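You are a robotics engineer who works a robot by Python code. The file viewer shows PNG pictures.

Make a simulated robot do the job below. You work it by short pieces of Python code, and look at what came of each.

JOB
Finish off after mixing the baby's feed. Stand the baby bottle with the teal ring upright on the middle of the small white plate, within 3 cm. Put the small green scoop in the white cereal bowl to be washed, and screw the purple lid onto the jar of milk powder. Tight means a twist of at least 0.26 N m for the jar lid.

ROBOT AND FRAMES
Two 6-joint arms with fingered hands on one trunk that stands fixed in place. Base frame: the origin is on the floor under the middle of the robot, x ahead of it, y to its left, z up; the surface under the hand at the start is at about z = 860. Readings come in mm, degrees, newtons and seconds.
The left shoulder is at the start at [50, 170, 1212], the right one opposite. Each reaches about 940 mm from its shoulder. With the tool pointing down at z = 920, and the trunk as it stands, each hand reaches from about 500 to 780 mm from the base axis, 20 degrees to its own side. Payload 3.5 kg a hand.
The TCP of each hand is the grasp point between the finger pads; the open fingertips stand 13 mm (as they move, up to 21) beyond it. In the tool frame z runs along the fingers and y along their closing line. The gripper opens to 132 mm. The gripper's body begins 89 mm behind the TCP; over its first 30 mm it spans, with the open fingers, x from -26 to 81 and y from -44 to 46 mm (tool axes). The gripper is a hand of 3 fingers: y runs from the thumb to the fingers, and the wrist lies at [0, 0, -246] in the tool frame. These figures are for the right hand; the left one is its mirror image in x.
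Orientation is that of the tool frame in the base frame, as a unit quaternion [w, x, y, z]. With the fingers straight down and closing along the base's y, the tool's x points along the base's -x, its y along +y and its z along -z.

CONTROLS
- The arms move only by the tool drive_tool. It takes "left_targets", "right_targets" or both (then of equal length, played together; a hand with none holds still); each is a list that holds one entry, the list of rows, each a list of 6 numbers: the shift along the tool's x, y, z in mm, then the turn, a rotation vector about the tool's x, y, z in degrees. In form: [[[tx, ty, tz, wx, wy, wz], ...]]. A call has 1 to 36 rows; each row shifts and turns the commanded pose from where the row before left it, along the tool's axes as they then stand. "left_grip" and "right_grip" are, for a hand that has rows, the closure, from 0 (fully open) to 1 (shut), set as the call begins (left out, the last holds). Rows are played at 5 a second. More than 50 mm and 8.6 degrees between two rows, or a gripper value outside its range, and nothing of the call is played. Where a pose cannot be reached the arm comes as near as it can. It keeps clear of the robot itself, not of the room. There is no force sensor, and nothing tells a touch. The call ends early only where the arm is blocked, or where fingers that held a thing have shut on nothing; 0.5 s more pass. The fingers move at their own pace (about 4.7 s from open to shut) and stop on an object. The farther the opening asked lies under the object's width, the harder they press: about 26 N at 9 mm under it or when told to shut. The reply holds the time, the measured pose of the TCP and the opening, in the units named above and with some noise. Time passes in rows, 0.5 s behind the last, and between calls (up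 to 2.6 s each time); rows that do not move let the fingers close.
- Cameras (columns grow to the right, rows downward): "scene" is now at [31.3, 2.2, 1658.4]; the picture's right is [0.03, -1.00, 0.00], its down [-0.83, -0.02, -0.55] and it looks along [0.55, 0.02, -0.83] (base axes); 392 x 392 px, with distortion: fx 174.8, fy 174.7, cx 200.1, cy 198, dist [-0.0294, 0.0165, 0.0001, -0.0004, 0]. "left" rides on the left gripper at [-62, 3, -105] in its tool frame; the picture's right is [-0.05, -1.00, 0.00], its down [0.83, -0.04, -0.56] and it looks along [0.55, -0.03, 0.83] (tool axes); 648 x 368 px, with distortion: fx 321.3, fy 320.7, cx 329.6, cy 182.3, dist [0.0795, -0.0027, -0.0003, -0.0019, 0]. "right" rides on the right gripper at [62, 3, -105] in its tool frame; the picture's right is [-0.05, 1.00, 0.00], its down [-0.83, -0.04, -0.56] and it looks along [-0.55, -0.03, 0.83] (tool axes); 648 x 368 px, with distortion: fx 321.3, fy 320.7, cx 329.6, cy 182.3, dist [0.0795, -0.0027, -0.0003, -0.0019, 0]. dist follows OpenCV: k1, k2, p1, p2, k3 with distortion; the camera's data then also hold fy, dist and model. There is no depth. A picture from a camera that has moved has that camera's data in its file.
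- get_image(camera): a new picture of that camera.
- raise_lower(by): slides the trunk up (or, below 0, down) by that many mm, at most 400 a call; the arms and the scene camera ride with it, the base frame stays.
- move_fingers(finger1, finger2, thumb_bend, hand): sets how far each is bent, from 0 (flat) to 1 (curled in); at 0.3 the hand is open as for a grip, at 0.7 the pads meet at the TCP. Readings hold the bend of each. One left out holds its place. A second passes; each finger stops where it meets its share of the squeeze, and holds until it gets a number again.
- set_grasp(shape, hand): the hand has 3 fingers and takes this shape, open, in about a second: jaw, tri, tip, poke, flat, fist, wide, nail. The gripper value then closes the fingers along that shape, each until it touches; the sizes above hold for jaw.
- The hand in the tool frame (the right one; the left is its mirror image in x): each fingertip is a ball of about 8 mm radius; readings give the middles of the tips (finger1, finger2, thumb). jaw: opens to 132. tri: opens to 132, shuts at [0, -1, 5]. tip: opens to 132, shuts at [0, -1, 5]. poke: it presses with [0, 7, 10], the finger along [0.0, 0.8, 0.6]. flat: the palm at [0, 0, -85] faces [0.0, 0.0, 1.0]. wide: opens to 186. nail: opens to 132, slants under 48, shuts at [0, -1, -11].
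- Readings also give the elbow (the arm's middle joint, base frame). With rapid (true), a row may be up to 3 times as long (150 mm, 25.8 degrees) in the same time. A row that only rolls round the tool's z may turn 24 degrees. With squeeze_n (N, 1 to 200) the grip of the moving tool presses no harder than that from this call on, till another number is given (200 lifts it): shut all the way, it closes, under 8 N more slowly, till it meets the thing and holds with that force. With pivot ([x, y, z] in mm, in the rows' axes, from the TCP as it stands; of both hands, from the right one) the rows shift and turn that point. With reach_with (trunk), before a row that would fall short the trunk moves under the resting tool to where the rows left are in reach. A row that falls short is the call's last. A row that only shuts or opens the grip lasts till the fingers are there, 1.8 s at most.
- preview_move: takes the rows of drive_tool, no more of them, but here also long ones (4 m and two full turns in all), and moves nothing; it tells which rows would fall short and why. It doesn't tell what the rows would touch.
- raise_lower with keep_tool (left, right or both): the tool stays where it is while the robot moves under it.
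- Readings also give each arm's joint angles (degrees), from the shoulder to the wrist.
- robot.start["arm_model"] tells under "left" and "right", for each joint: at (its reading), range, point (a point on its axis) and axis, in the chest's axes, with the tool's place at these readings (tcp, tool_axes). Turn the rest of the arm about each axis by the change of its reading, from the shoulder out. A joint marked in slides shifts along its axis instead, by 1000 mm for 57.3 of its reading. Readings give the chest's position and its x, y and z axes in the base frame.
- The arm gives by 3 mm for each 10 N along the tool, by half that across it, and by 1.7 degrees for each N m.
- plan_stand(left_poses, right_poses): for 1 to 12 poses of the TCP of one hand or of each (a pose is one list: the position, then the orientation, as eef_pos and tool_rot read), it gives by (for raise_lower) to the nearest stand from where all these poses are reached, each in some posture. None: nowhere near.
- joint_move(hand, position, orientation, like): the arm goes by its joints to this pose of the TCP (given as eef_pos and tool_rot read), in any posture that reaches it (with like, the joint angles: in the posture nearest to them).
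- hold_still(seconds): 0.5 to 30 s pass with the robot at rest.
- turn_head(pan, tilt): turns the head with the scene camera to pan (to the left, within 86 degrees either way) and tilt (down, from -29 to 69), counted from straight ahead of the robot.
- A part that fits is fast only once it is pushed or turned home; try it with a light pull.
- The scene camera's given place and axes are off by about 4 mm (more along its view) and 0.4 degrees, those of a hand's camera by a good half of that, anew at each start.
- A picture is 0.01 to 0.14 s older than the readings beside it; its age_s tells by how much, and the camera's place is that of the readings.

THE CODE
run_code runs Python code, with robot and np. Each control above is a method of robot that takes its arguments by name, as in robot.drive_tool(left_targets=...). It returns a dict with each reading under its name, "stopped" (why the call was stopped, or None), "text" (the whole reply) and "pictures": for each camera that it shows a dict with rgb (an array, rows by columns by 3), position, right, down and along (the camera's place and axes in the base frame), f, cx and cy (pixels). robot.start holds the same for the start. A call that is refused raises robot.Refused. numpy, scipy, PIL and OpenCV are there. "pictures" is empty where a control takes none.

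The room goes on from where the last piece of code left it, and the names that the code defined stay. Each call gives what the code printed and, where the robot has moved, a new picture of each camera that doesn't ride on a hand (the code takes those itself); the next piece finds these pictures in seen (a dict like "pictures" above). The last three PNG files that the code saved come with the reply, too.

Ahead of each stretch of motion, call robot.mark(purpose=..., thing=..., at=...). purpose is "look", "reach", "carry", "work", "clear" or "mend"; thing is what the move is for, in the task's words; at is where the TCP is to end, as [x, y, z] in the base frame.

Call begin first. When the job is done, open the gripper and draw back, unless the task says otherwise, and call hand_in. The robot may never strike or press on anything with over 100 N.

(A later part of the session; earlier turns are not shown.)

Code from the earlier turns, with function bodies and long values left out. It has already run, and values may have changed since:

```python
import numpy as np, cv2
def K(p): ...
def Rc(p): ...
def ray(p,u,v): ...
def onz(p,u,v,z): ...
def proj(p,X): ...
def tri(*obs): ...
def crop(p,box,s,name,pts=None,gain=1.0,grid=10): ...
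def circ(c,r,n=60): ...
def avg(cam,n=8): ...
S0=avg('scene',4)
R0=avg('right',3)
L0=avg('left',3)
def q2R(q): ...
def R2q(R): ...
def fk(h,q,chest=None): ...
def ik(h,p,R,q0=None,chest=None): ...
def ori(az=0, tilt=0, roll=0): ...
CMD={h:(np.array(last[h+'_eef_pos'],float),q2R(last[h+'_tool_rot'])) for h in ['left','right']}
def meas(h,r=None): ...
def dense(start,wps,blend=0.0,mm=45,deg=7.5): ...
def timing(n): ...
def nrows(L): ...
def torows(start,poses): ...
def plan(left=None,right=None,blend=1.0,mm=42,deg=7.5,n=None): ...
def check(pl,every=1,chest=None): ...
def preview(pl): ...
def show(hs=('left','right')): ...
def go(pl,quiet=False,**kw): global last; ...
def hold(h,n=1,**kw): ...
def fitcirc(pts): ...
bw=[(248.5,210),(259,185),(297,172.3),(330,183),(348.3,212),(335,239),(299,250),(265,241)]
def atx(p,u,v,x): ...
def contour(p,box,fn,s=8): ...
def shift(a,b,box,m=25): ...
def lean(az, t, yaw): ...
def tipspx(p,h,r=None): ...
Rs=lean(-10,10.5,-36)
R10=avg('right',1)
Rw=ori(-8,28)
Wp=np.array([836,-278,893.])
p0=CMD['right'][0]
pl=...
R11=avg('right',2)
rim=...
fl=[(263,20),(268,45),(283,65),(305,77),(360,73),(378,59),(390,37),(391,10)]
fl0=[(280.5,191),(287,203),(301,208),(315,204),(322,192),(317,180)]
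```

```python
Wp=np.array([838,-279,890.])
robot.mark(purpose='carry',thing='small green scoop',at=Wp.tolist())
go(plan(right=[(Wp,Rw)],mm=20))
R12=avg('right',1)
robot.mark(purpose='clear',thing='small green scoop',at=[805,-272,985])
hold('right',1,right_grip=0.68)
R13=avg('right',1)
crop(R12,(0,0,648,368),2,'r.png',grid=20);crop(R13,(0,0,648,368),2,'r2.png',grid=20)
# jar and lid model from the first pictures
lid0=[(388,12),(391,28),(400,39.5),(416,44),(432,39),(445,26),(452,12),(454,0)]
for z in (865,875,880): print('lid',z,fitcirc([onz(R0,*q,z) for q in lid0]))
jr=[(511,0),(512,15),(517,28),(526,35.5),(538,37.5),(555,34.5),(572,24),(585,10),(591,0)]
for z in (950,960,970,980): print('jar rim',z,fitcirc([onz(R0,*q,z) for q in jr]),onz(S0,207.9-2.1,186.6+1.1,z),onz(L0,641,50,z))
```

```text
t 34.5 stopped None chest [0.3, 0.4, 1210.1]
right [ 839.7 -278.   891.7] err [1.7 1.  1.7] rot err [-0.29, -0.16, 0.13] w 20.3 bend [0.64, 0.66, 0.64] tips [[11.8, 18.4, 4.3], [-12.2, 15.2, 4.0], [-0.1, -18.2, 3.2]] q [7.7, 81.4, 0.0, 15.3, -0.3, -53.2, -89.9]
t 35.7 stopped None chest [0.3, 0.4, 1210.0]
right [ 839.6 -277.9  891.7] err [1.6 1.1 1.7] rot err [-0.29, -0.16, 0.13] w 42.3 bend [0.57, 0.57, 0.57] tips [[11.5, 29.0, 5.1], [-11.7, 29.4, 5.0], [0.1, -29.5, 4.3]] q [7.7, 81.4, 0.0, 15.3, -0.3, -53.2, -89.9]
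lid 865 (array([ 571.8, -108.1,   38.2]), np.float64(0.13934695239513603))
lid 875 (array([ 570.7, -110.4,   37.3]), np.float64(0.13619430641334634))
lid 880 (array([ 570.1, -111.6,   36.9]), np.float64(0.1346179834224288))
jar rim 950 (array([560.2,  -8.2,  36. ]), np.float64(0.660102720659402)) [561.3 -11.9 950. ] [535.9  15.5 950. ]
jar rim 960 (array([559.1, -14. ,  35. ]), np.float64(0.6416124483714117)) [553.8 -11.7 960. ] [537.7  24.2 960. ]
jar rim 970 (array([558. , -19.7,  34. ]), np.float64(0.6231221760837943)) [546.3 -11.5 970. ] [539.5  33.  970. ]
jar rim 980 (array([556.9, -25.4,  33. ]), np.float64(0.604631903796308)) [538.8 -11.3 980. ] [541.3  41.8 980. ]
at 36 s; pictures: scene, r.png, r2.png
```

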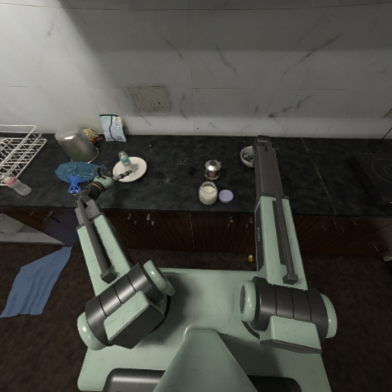

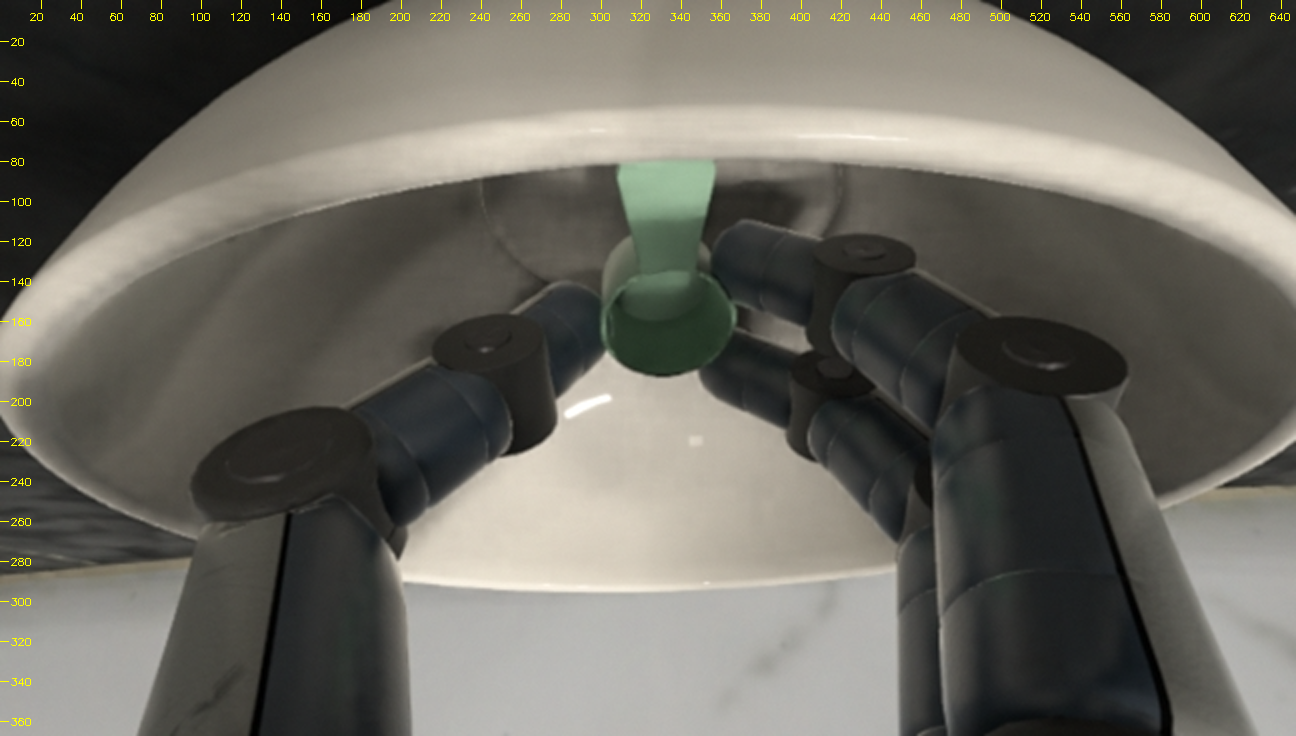

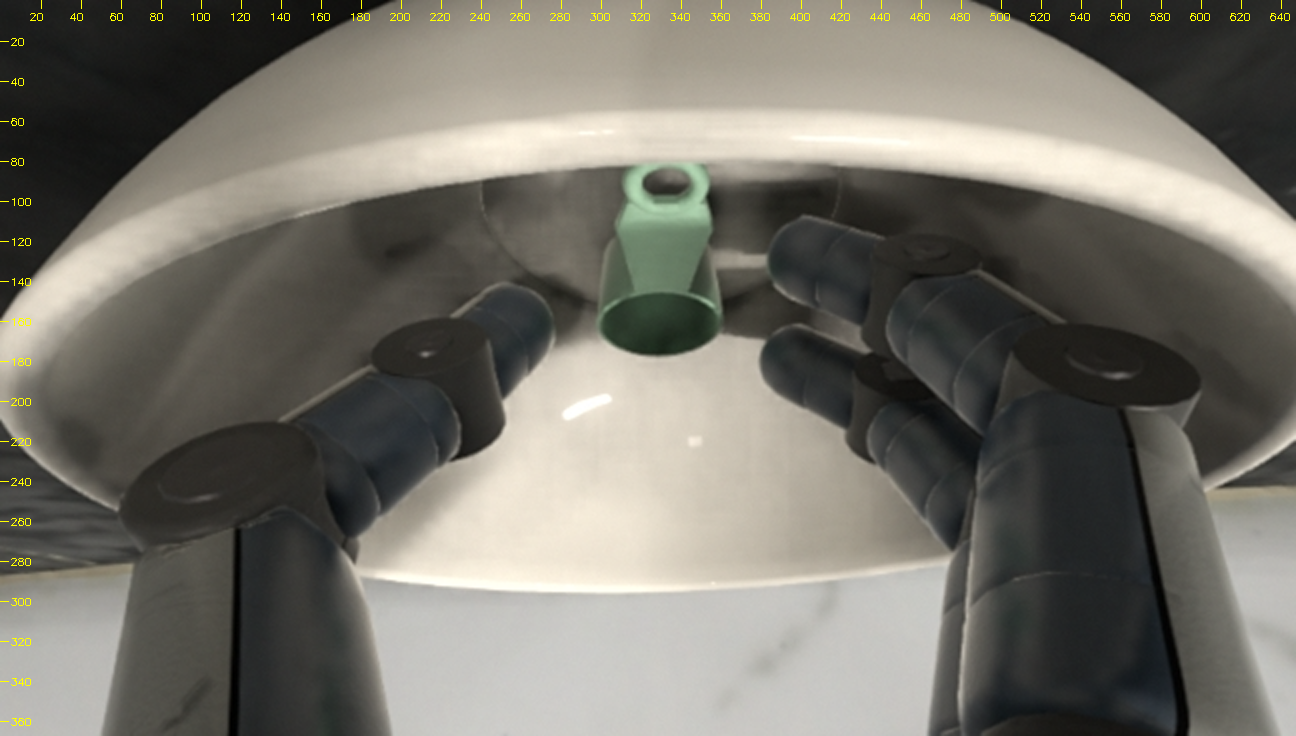

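```python
go(plan(right=[(np.array([805,-272,972.]),Rw)],mm=32))
Rl=ori(80,0); Rj=ori(-75,85)
LID=np.array([571,-110.5,876.]); J=np.array([560,-10,908.])
preL=np.array([571,-113,975.]); preJ=J-Rj.apply([0,0,105])+[0,0,22]
pl=plan(right=[(preL+[20,-15,15],Rl),(preL,Rl)],left=[(preJ-Rj.apply([0,0,50])+[0,0,10],Rj),(preJ,Rj)])
check(pl,3);preview(pl);print(ik('left',J,Rj),ik('right',LID,Rl,[-6,80,0,6,0,-80,-160]))
```

```text
t 37.1 stopped None chest [0.3, 0.4, 1210.0]
right [ 804.7 -271.4  973.6] err [-0.3  0.6  1.6] rot err [-0.29, -0.16, 0.13] w 42.0 bend [0.57, 0.57, 0.57] tips [[11.5, 29.0, 5.1], [-11.8, 28.9, 6.0], [0.1, -29.5, 4.3]] q [7.6, 88.3, 0.0, 12.9, -0.3, -60.0, -89.8]
left 0 [642.8 471.1 968. ] [ 43.4  71.3   0.    6.   82.1 -50.7  -9.7] 
left 3 [612.8 390.1 964.5] [ 43.   68.9   0.    5.2  82.9 -65.7 -15.3] 
left 6 [580.2 301.7 960.6] [ 40.   66.4   0.    4.9  82.2 -79.8 -20.3] 
left 9 [547.5 213.4 956.7] [ 34.1  64.1   0.    5.   81.  -91.  -24.9] 
left 12 [526.  124.4 948.3] [ 24.9  62.    0.    5.3  81.1 -95.8 -28.8] 
left 14 [532.9  91.  939.2] [ 20.6  60.8   0.    5.3  82.9 -92.5 -29.6] 
right 0 [ 799.  -268.   972.5] [  7.6  88.3   0.   12.7   0.5 -60.9 -92.3] 
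right 3 [ 751.9 -236.3  976.5] [   6.7   89.4    0.    11.1    4.   -67.8 -111.9] 
right 6 [ 700.5 -201.7  980.8] [   4.6   90.7    0.     9.7    5.   -76.1 -130.9] 
right 9 [ 649.1 -167.1  985.1] [   1.2   91.8    0.     8.4    3.6  -84.3 -147.9] 
right 12 [ 596.4 -131.3  986.8] [  -3.7   92.3    0.     7.1    0.6  -91.3 -162.7] 
right 14 [ 571. -113.  975.] [  -6.2   91.2    0.     6.    -0.   -91.2 -163.8] 
every row is in reach
left fingertips at the last pose, as now bent (base frame): [[607.0, 101.0, 955.0], [606.0, 104.0, 932.0], [462.0, 65.0, 944.0]]
right fingertips at the last pose, as now bent (base frame): [[541.0, -120.0, 970.0], [545.0, -96.0, 969.0], [601.0, -118.0, 971.0]]
[  7.3  58.    0.    6.3  89.8 -80.8 -31.6] [  -6.5   80.4    0.     6.4   -0.   -80.4 -163.5]
at 37 s; pictures: scene
```

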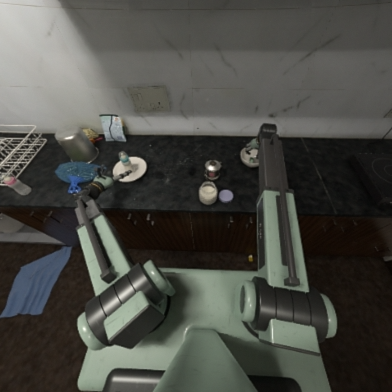

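```python
robot.mark(purpose='reach',thing='purple lid and jar of milk powder',at=LID.tolist())
go(pl,right_grip=0.22,left_grip=0.0)
R14=avg('right',3);L14=avg('left',3);S14=avg('scene',3)
crop(R14,(0,0,648,368),2,'r.png',grid=20);crop(L14,(0,0,648,368),2,'l.png',grid=20);crop(S14,(100,120,300,240),6,'s.png',grid=10,gain=1.3)
```

```text
t 40.6 stopped None chest [0.1, 0.3, 1210.1]
left [533.   89.6 943.4] err [ 0.1 -1.4  4.2] rot err [-0.29, 0.22, 0.19] w 130.6 bend [0.3, 0.3, 0.31] tips [[-12.0, 74.2, 5.4], [11.9, 74.1, 4.8], [0.6, -74.1, 3.1]] q [20.4, 61.2, 0.0, 5.2, 83.3, -92.2, -28.9]
right [ 572.  -111.8  975.3] err [1.  1.2 0.3] rot err [-0.25, -0.06, 0.27] w 100.8 bend [0.39, 0.39, 0.4] tips [[11.1, 59.2, 4.1], [-11.8, 58.6, 6.4], [0.4, -59.4, 3.8]] q [-6.4, 91.1, 0.0, 6.0, -0.3, -91.1, -163.8]
at 41 s; pictures: scene, r.png, l.png, s.png
```

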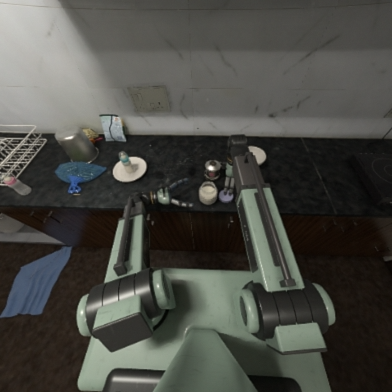

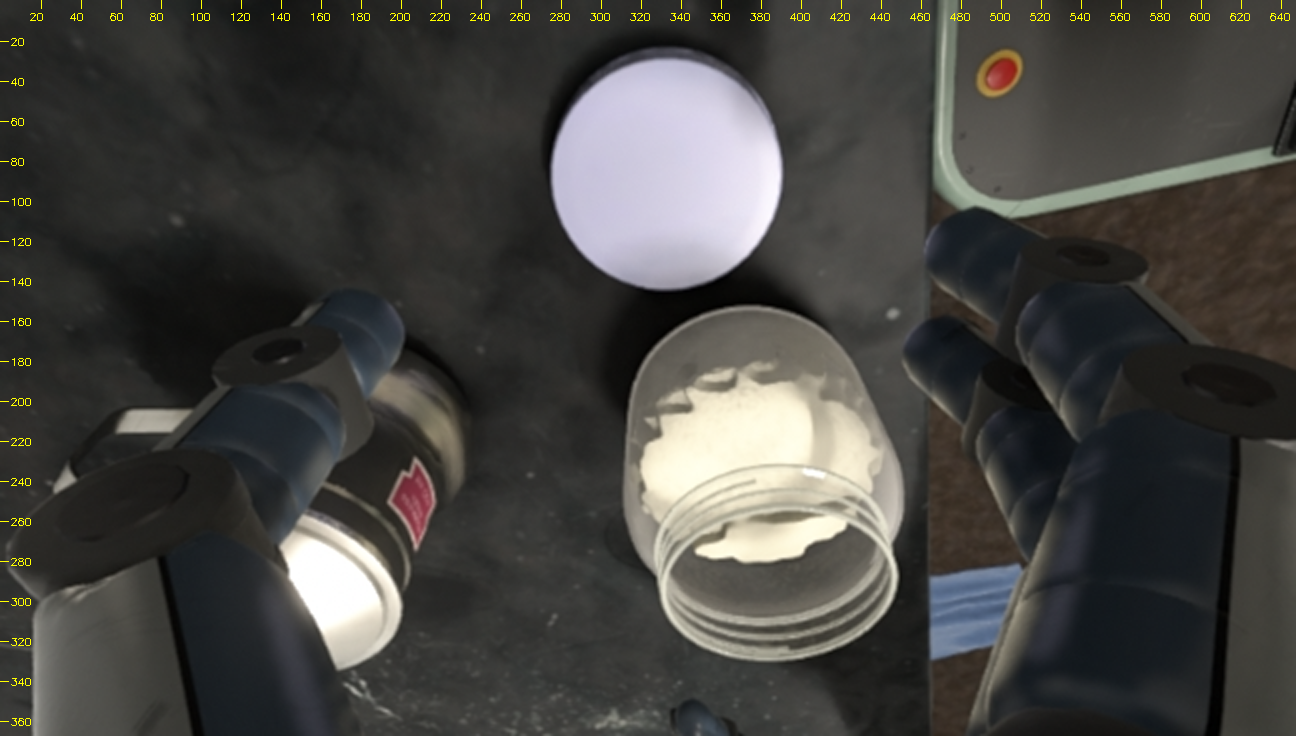

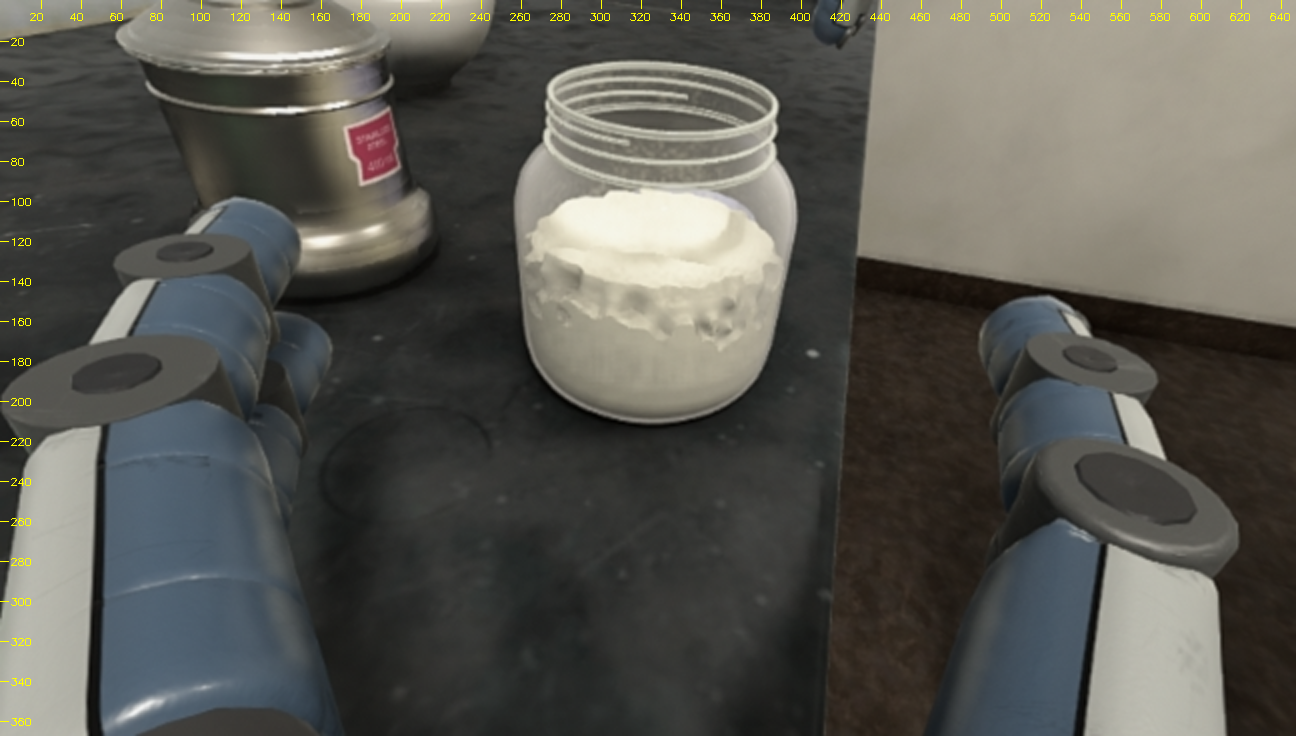

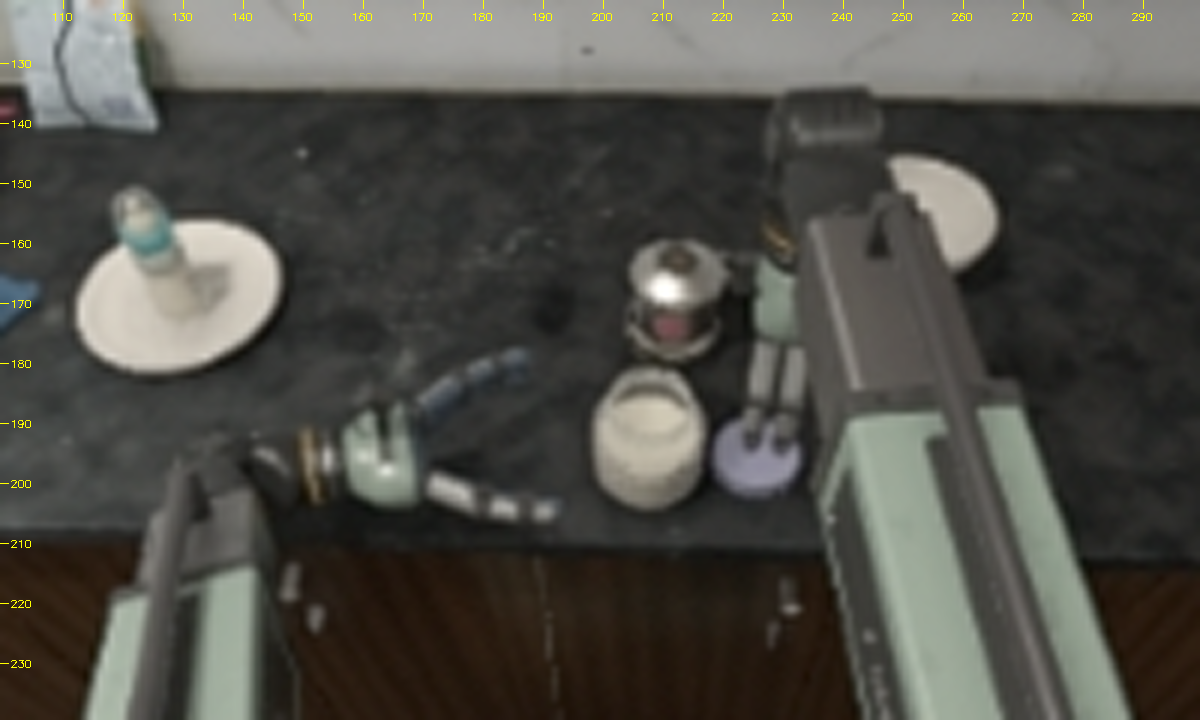

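```python
crop(R14,(305,220,465,340),8,'r.png',grid=10);crop(L14,(250,20,410,120),8,'l.png',grid=10);crop(R14,(260,10,410,160),7,'r2.png',grid=10,gain=1.5)
print('speck',tri((R14,446,156.5),(L14,406,176.3)),tri((R14,446,156.5),(L0,599.7,73.3)),tri((L14,406,176.3),(L0,599.7,73.3)))
cl=contour(R14,(265,15,400,150),lambda im:im[...,2]>140,6)
for z in (870,875,880): print('lid',z,fitcirc([onz(R14,*q,z) for q in cl[::10]]))
```

```text
speck (array([497.1, -35.6, 859.2]), [0.4, 0.4]) (array([493.1, -33.2, 855.9]), [2.6, 2.6]) (array([496.3, -20.1, 871.4]), [2.3, 2.3])
lid 870 (array([ 569.8, -107. ,   37.1]), np.float64(0.21405506666343296))
lid 875 (array([ 569.5, -108.6,   36.2]), np.float64(0.20891445507208778))
lid 880 (array([ 569.2, -110.2,   35.3]), np.float64(0.20377384348074615))
at 41 s; pictures: r.png, l.png, r2.png
```

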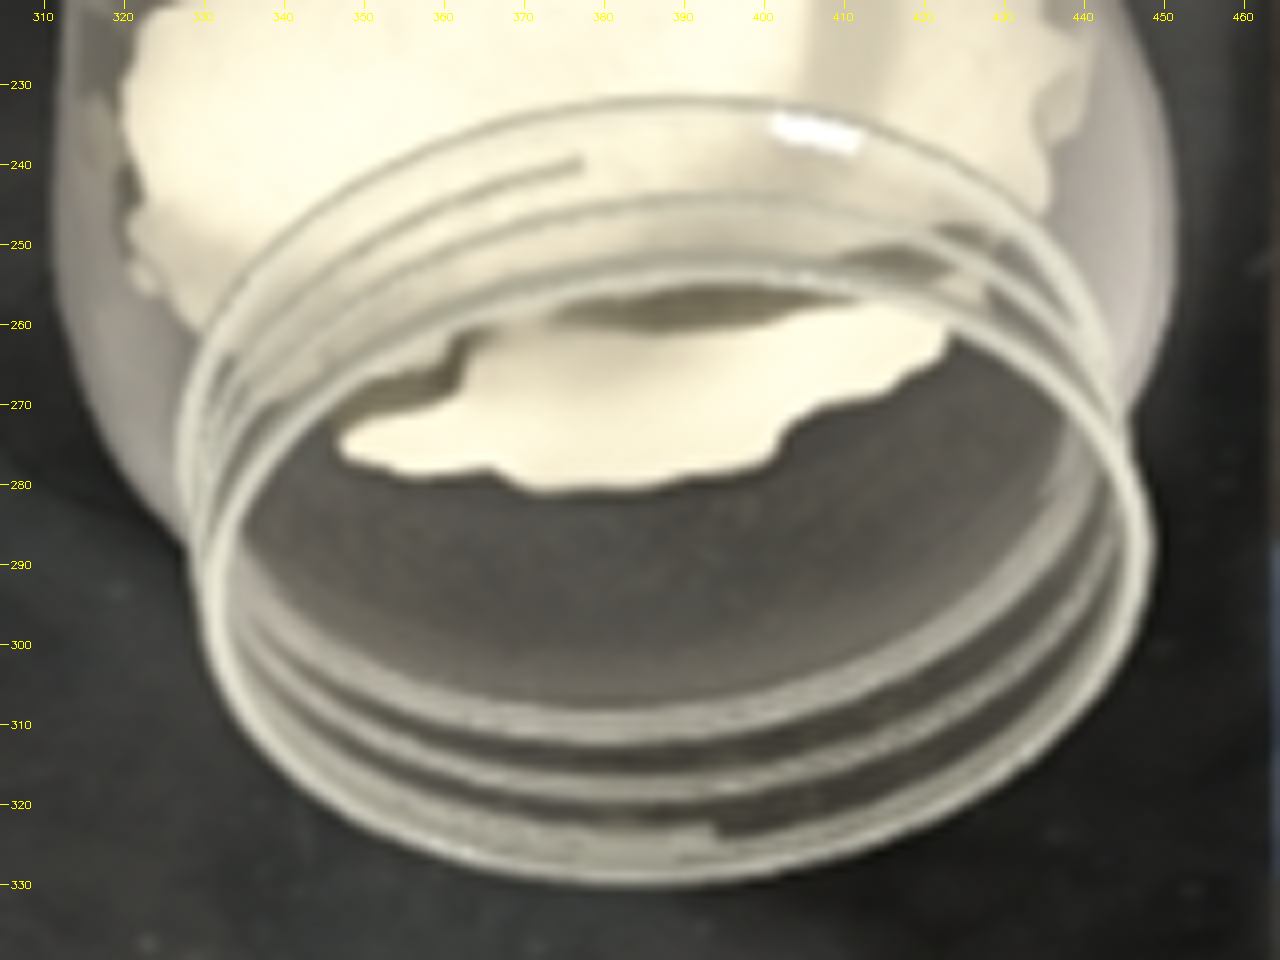

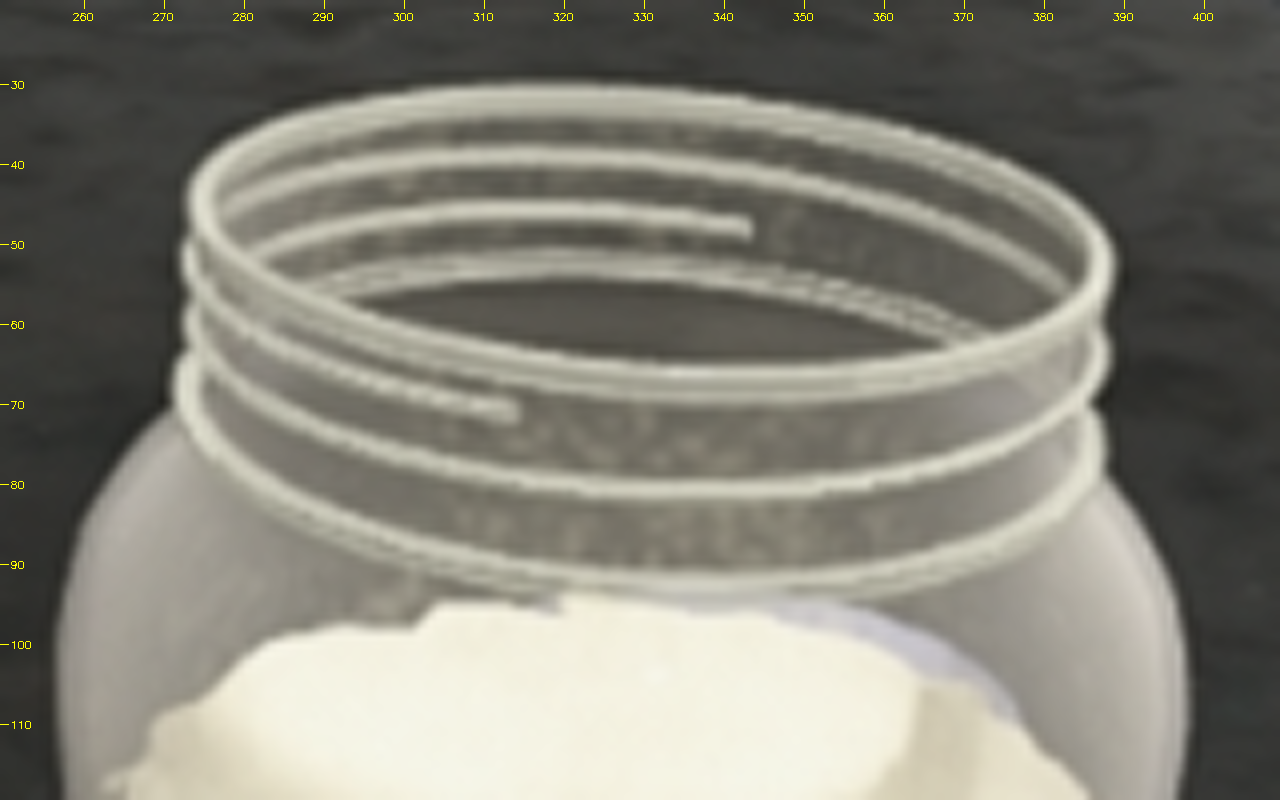

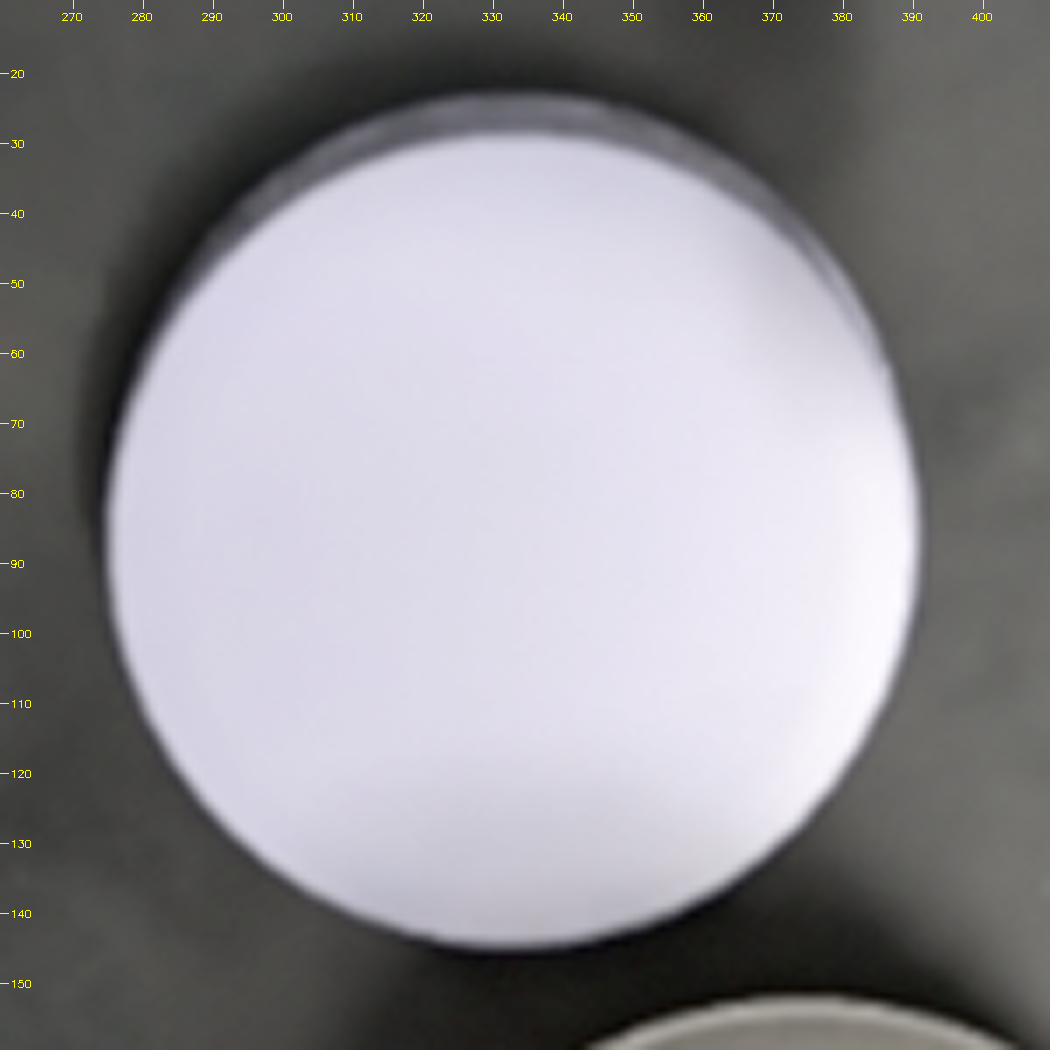

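```python
def px(box,s,pts): return [((x+.5)/s-.5+box[0],(y+.5)/s-.5+box[1]) for x,y in pts]
rimR=px((305,220),8,[(214,600),(250,470),(370,360),(540,292),(730,272),(920,305),(1070,400),(1142,540),(1090,690),(900,825),(640,877),(420,838),(270,735)])
rimL=px((250,20),8,[(200,205),(270,140),(420,100),(580,90),(760,106),(930,145),(1060,205),(1103,265),(1040,325),(880,365),(700,374),(500,352),(320,295),(230,250)])
for z in (950,953,956,959): print(z,fitcirc([onz(R14,*q,z) for q in rimR]),fitcirc([onz(L14,*q,z) for q in rimL]))
print('thread end',tri((R14,*px((305,220),8,[(582,162)])[0]),(L14,*px((250,20),8,[(752,228)])[0])))
print('thread start',tri((R14,*px((305,220),8,[(717,830)])[0]),(L14,*px((250,20),8,[(520,410)])[0])))
lb=px((260,10),7,[(250,203),(340,135),(430,100),(520,89),(620,104),(710,143),(790,205)])
for z in (856,858,860,862): print('lid bottom',z,fitcirc([onz(R14,*q,z) for q in lb])[0], onz(R14,*lb[3],z))
c=[559,-9]
pts=np.vstack([circ([*c,z],r) for z,r in [(866,43),(880,45),(900,45),(920,45),(941,34),(954,33)]])
crop(L14,(230,10,430,230),4,'l.png',pts=proj(L14,pts));crop(R14,(290,130,490,350),4,'r.png',pts=proj(R14,pts))
```

```text
950 (array([559. ,  -2.2,  35. ]), np.float64(0.19543559141676403)) (array([567. , -38.4,  37.6]), np.float64(0.5299491870521309))
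953 (array([558.9,  -6.2,  34.2]), np.float64(0.19086221564259057)) (array([564.4, -28.1,  35.9]), np.float64(0.5054899938068251))
956 (array([558.9, -10.2,  33.3]), np.float64(0.18628883986840442)) (array([561.8, -17.8,  34.1]), np.float64(0.4810308005492185))
959 (array([558.8, -14.1,  32.5]), np.float64(0.18171546409422465)) (array([559.2,  -7.5,  32.4]), np.float64(0.45657160730097013))
thread end (array([559.6, -46.1, 947.8]), [0.7, 0.7])
thread start (array([559.6,  21.4, 954.1]), [0.8, 0.8])
lid bottom 856 [ 569.2 -108.4   37. ] [ 560.9 -144.5  856. ]
lid bottom 858 [ 569.  -109.    36.6] [ 560.9 -144.7  858. ]
lid bottom 860 [ 568.9 -109.6   36.3] [ 560.8 -145.   860. ]
lid bottom 862 [ 568.8 -110.1   36. ] [ 560.8 -145.2  862. ]
at 41 s; pictures: l.png, r.png
```

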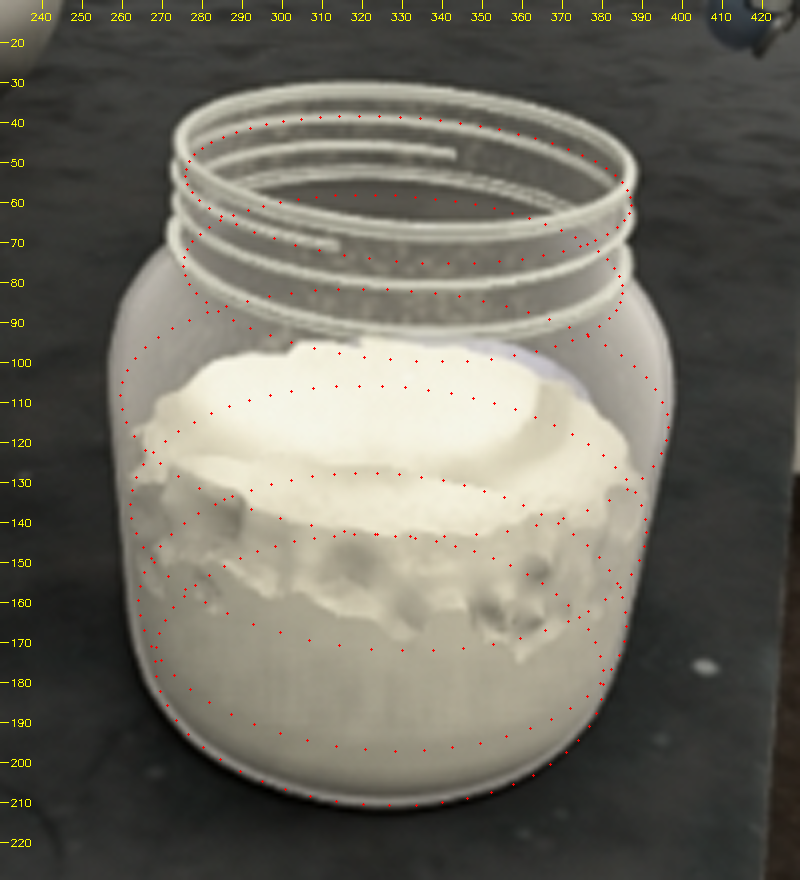

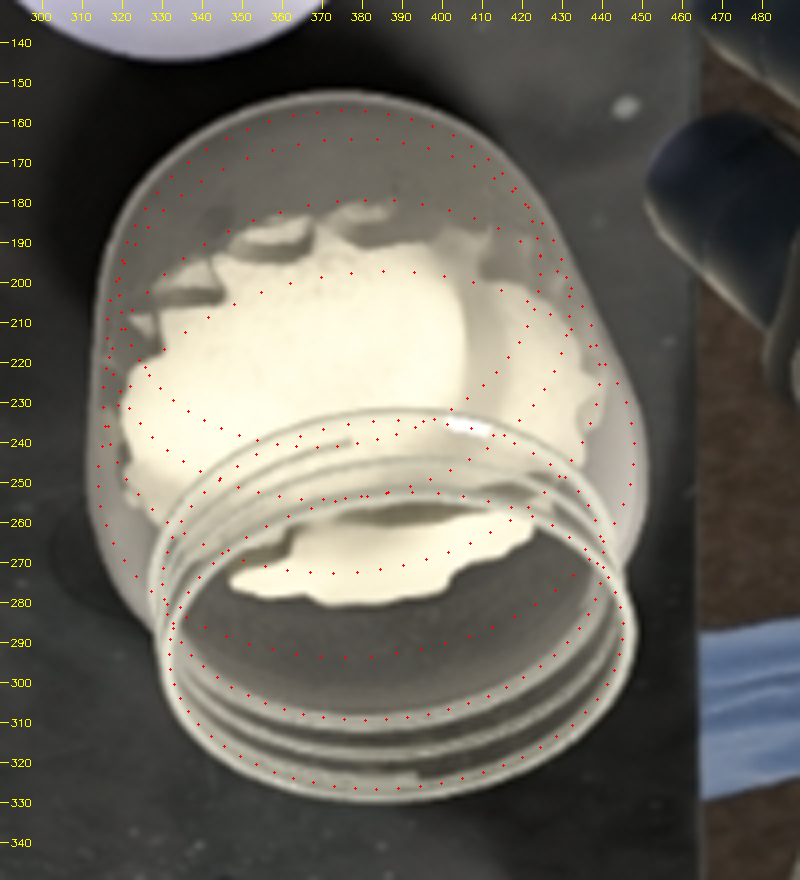

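```python
J=np.array([559.5,-12,906.]); LID=np.array([569.4,-109.4,876.])
def errs(h):
    p,R=meas(h); return p-CMD[h][0], R*CMD[h][1].inv()
eL,eRL=errs('left'); eR,eRR=errs('right')
RlC=eRR.inv()*Rl; RjC=eRL.inv()*Rj
pl=plan(left=[(J-eL-Rj.apply([0,0,45]),RjC),(J-eL,RjC)],right=[(LID-eR,RlC)],mm=20)
robot.mark(purpose='reach',thing='purple lid and jar of milk powder',at=LID.tolist())
go(pl,right_grip=0.3)
R15=avg('right',2);L15=avg('left',2)
crop(R15,(0,0,648,368),2,'r.png',grid=20);crop(L15,(0,0,648,368),2,'l.png',grid=20)
```

```text
t 42.6 stopped None chest [0.1, 0.2, 1210.1]
left [558.1 -13.1 907.1] err [-1.3 -2.5  5.3] rot err [-0.64, -0.0, -0.21] w 130.6 bend [0.3, 0.3, 0.31] tips [[-12.0, 74.2, 5.4], [11.9, 74.1, 4.8], [0.6, -74.1, 3.1]] q [6.9, 57.8, 0.0, 6.4, 90.1, -80.9, -32.0]
right [ 568.3 -110.2  875.9] err [-0.1  0.4  0.2] rot err [-0.57, -0.03, 0.45] w 92.9 bend [0.42, 0.42, 0.42] tips [[12.0, 53.8, 5.4], [-11.7, 54.0, 5.5], [0.2, -54.7, 4.1]] q [-6.7, 80.4, 0.0, 6.3, -0.2, -80.4, -163.4]
at 43 s; pictures: scene, r.png, l.png
```

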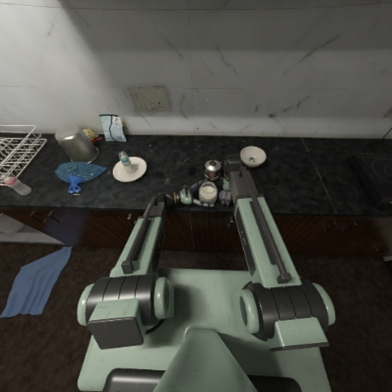

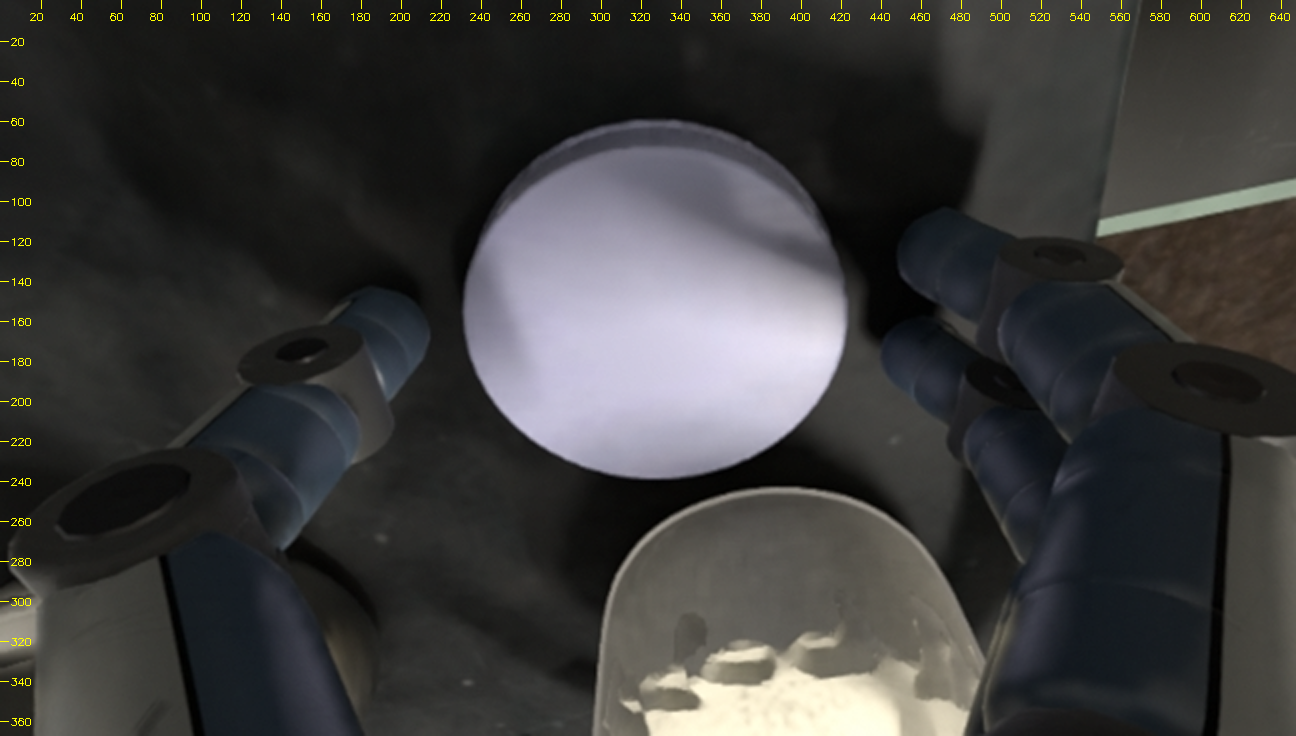

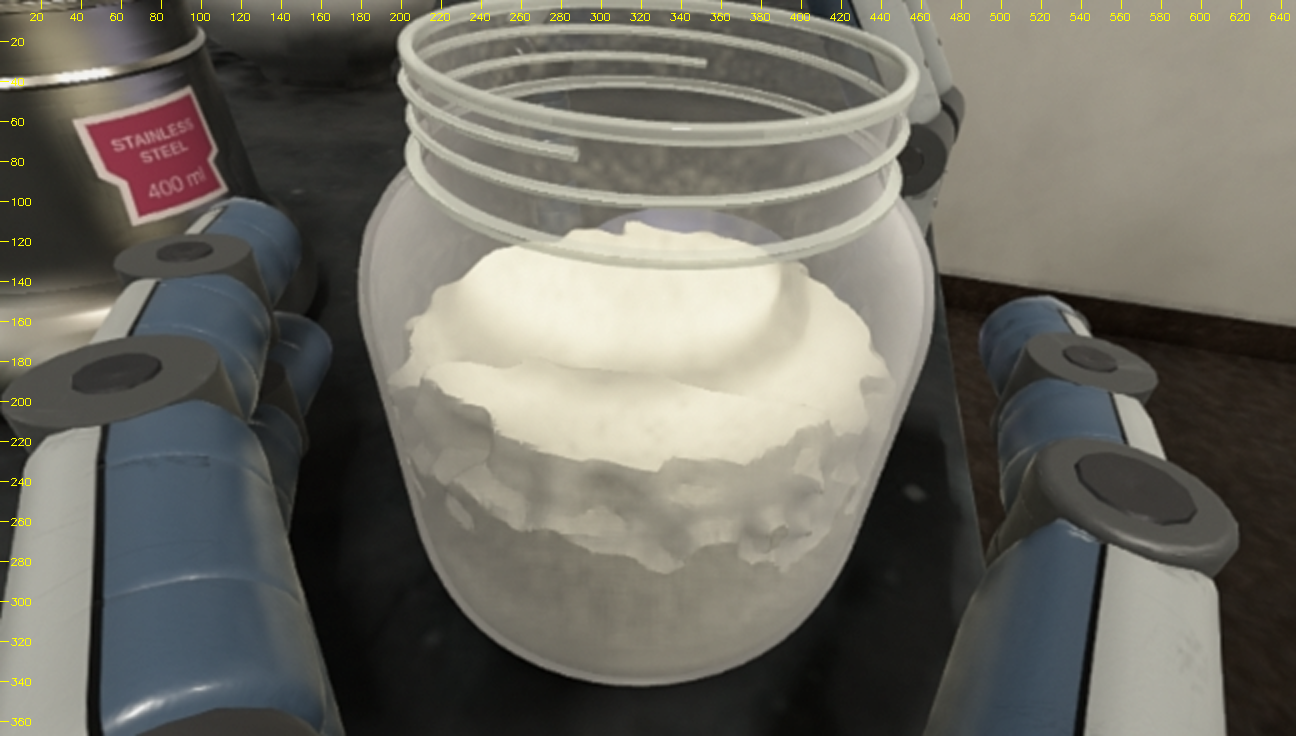

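```python
lt=px((260,10),7,[(107,540),(170,330),(330,178),(515,131),(700,175),(850,305),(920,535),(860,755),(700,908),(510,950),(320,900),(165,750)])
lt2=[(231.5,155),(241,118),(275,84.5),(329,72),(385,86),(414,118),(424,155),(414,193),(380,227),(326,239),(275,227),(241,193)]
for z in (870,873,876,879): print(z,fitcirc([onz(R14,*q,z) for q in lt]),fitcirc([onz(R15,*q,z) for q in lt2]))
for z in (856,858,860,862): print(z,onz(R15,329,58.8,z),onz(R15,329,72,z+15))
rimL2=[(201,22),(215,42),(250,55),(300,63),(340,64.5),(400,61),(440,52),(457,38),(440,20),(400,8),(215,6)]
for z in (956,958,960): print(z,fitcirc([onz(L15,*q,z) for q in rimL2]))
print(tri((L15,352.5,30.7),(L14,*px((250,20),8,[(752,228)])[0]),(R14,*px((305,220),8,[(582,162)])[0])))
print(tri((L15,289,76.5),(L14,*px((250,20),8,[(520,410)])[0]),(R14,*px((305,220),8,[(717,830)])[0])))
```

```text
870 (array([ 569.9, -106.5,   37.7]), np.float64(0.1459643796226304)) (array([ 570.6, -105.6,   38.3]), np.float64(0.29818834509875725))
873 (array([ 569.7, -107.4,   37.1]), np.float64(0.14386114648685472)) (array([ 570.2, -107.3,   37.3]), np.float64(0.29012920063660547))
876 (array([ 569.5, -108.4,   36.6]), np.float64(0.1417579133510837)) (array([ 569.8, -109.1,   36.2]), np.float64(0.28207005617445885))
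879 (array([ 569.3, -109.3,   36. ]), np.float64(0.13965468021530772)) (array([ 569.4, -110.9,   35.2]), np.float64(0.27401091171231773))
856 [ 561.5 -143.7  856. ] [ 561.6 -142.9  871. ]
858 [ 561.4 -144.1  858. ] [ 561.5 -143.4  873. ]
860 [ 561.3 -144.5  860. ] [ 561.4 -143.9  875. ]
862 [ 561.1 -145.   862. ] [ 561.2 -144.4  877. ]
956 (array([562.6, -15.5,  35.4]), np.float64(0.5660475806129006))
958 (array([560.3,  -6.6,  32.2]), np.float64(0.5150523030799935))
960 (array([558. ,   2.3,  29. ]), np.float64(0.4640570255474467))
(array([560. , -45.8, 947.6]), [0.9, 0.4, 1.1])
(array([559.9,  22. , 953.9]), [0.8, 0.6, 1.1])
at 43 s; pictures: none, as the robot has not moved
```

```python
go({'left':[CMD['left']],'right':[(CMD['right'][0]+[0.8,0.8,-0.8],CMD['right'][1])]},left_grip=0.5,right_grip=0.62,squeeze_n=22)
R16=avg('right',2);L16=avg('left',2)
crop(R16,(0,0,648,368),2,'r.png',grid=20);crop(L16,(0,0,648,368),2,'l.png',grid=20)
```

```text
t 43.3 stopped None chest [0.0, 0.2, 1210.1]
left [558.  -12.9 907.2] err [-1.4 -2.3  5.4] rot err [-0.59, 0.05, -0.03] w 99.1 bend [0.42, 0.43, 0.38] tips [[-11.7, 53.6, 4.6], [12.0, 53.9, 5.1], [-0.5, -57.4, 3.9]] q [7.0, 57.8, 0.0, 6.4, 90.2, -80.9, -32.0]
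right [ 568.8 -108.7  875.2] err [-0.4  1.1  0.3] rot err [-0.5, -0.12, 0.45] w 71.4 bend [0.5, 0.5, 0.47] tips [[12.5, 39.4, 5.6], [-11.7, 41.3, 6.7], [0.8, -47.6, 4.1]] q [-6.8, 80.3, 0.0, 6.3, -0.3, -80.3, -163.3]
at 44 s; pictures: scene, r.png, l.png
```

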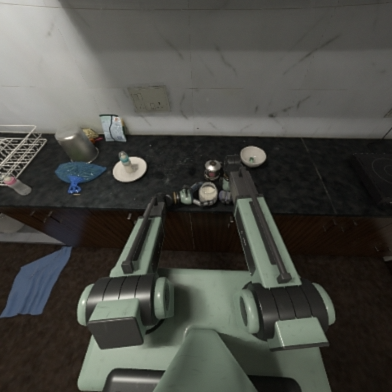

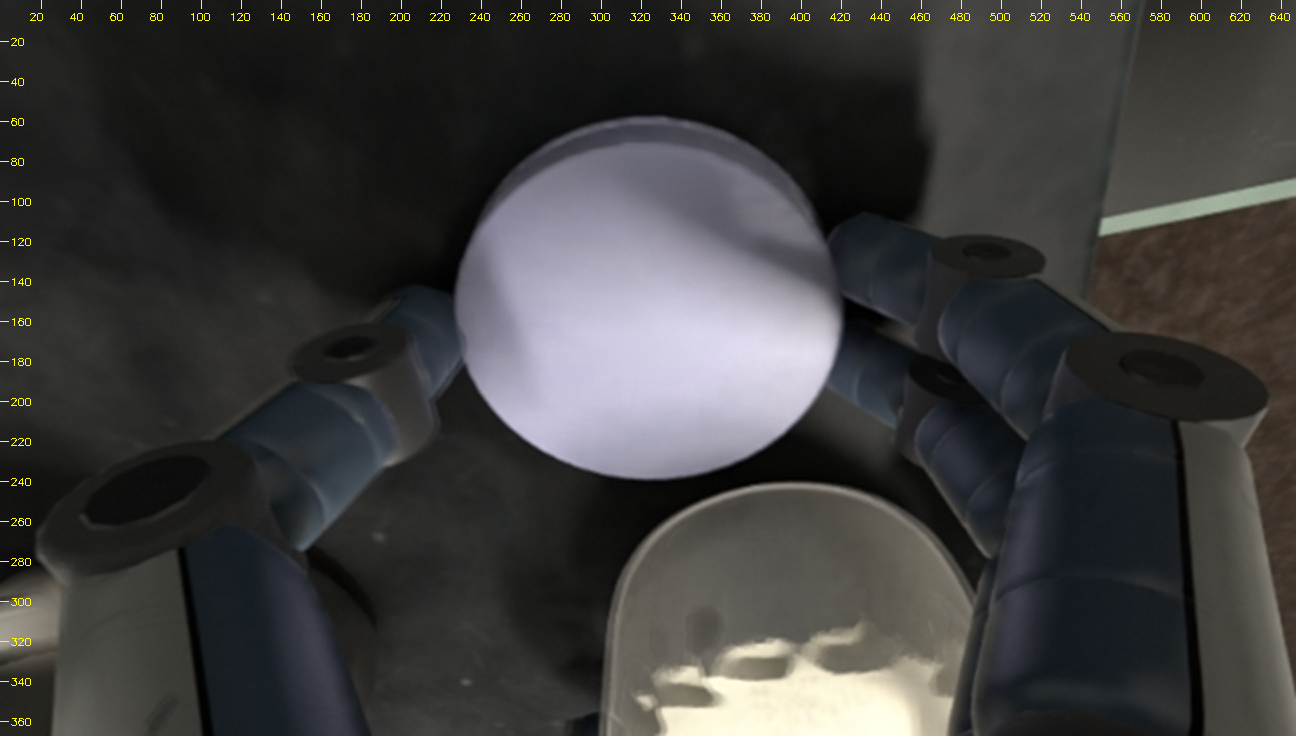

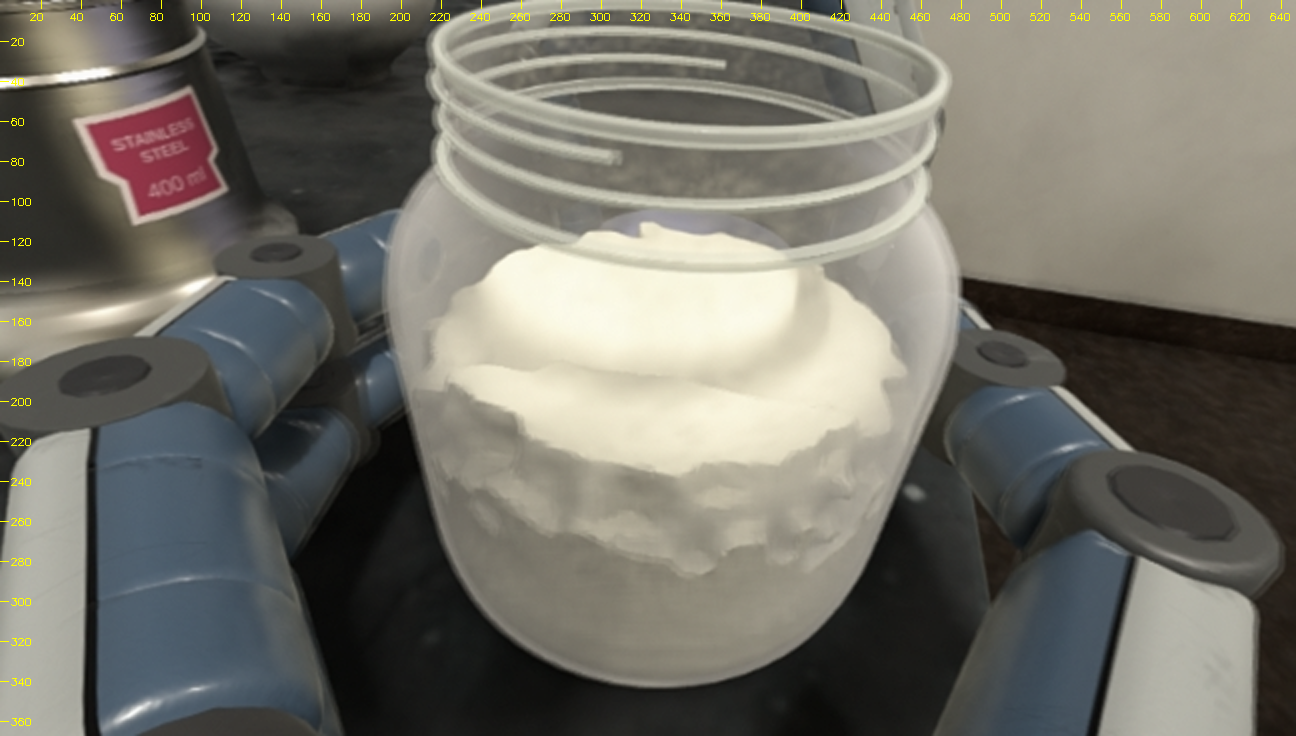

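```python
R17=avg('right',2);L17=avg('left',2)
print(shift(R16,R17,(280,50,380,90)),shift(L16,L17,(270,55,330,95)),shift(L15,L17,(250,55,310,95),40))
JC=np.array([555.5,-13.])
eR,eRR=errs('right')
Y0=90
Rc0=eRR.inv()*ori(Y0,0)
p0=CMD['right'][0]
pl=plan(right=[(p0+[0,0,118],CMD['right'][1]),(np.array([554.5,-14,993.]),Rc0),(np.array([554.5,-14,985.]),Rc0)],mm=28,blend=0.8)
check(pl)
robot.mark(purpose='carry',thing='purple lid',at=[555,-13,966])
go(pl)
R18=avg('right',3);L18=avg('left',3);S18=avg('scene',3);show()
crop(R18,(0,0,648,368),2,'r.png',grid=20);crop(L18,(0,0,648,368),2,'l.png',grid=20)
```

```text
(1, 0, 1.0) (0, 1, 0.98) (19, 3, 0.98)
right 0 [ 569.2 -109.8  884.4] [  -6.5   81.3    0.     6.2    0.3  -81.3 -163.3] 
right 1 [ 569.2 -109.8  904.8] [  -6.5   83.5    0.     6.1    0.3  -83.5 -163.3] 
right 2 [ 569.2 -109.8  932. ] [  -6.5   86.4    0.     6.     0.3  -86.5 -163.3] 
right 3 [ 569.2 -109.8  959.2] [  -6.5   89.4    0.     5.9    0.3  -89.4 -163.2] 
right 4 [ 568.7 -106.5  983. ] [  -6.8   92.     0.     5.9    0.3  -92.1 -163.2] 
right 5 [566.  -89.2 992.8] [  -8.7   93.1    0.     5.9    0.3  -93.1 -163.1] 
right 6 [561.9 -62.5 992.9] [ -11.7   93.1    0.     6.     0.4  -93.1 -162.9] 
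right 7 [557.8 -35.7 992.9] [ -14.6   93.1    0.     6.1    0.5  -93.1 -162.7] 
right 8 [555.  -17.4 991.1] [ -16.6   92.9    0.     6.2    0.5  -92.9 -162.6] 
right 9 [554.5 -14.  985. ] [ -16.9   92.2    0.     6.2    0.5  -92.2 -162.6] 
t 47.2 stopped None chest [0.1, 0.2, 1210.0]
right [554.5 -14.6 984.7] err [ 0.  -0.6 -0.3] rot err [-0.25, 0.12, 0.29] w 67.4 bend [0.51, 0.51, 0.48] tips [[11.7, 38.8, 4.3], [-12.2, 39.9, 4.6], [-0.4, -45.0, 3.8]] q [-17.1, 92.2, 0.0, 6.2, 0.2, -92.3, -162.7]
t 47.2 stopped None chest [0.1, 0.2, 1210.0]
left [558.  -13.1 907.1] err [-1.4 -2.5  5.3] rot err [-0.59, 0.05, -0.03] w 81.0 bend [0.46, 0.46, 0.44] tips [[-12.4, 47.1, 4.9], [12.4, 47.8, 5.4], [-0.4, -55.2, 3.8]] q [6.9, 57.8, 0.0, 6.4, 90.2, -80.9, -32.0]
right [554.5 -14.6 984.7] err [ 0.  -0.6 -0.3] rot err [-0.25, 0.12, 0.29] w 67.4 bend [0.51, 0.51, 0.48] tips [[11.7, 38.8, 4.3], [-12.2, 39.9, 4.6], [-0.4, -45.0, 3.8]] q [-17.1, 92.2, 0.0, 6.2, 0.2, -92.3, -162.7]
at 47 s; pictures: scene, r.png, l.png
```

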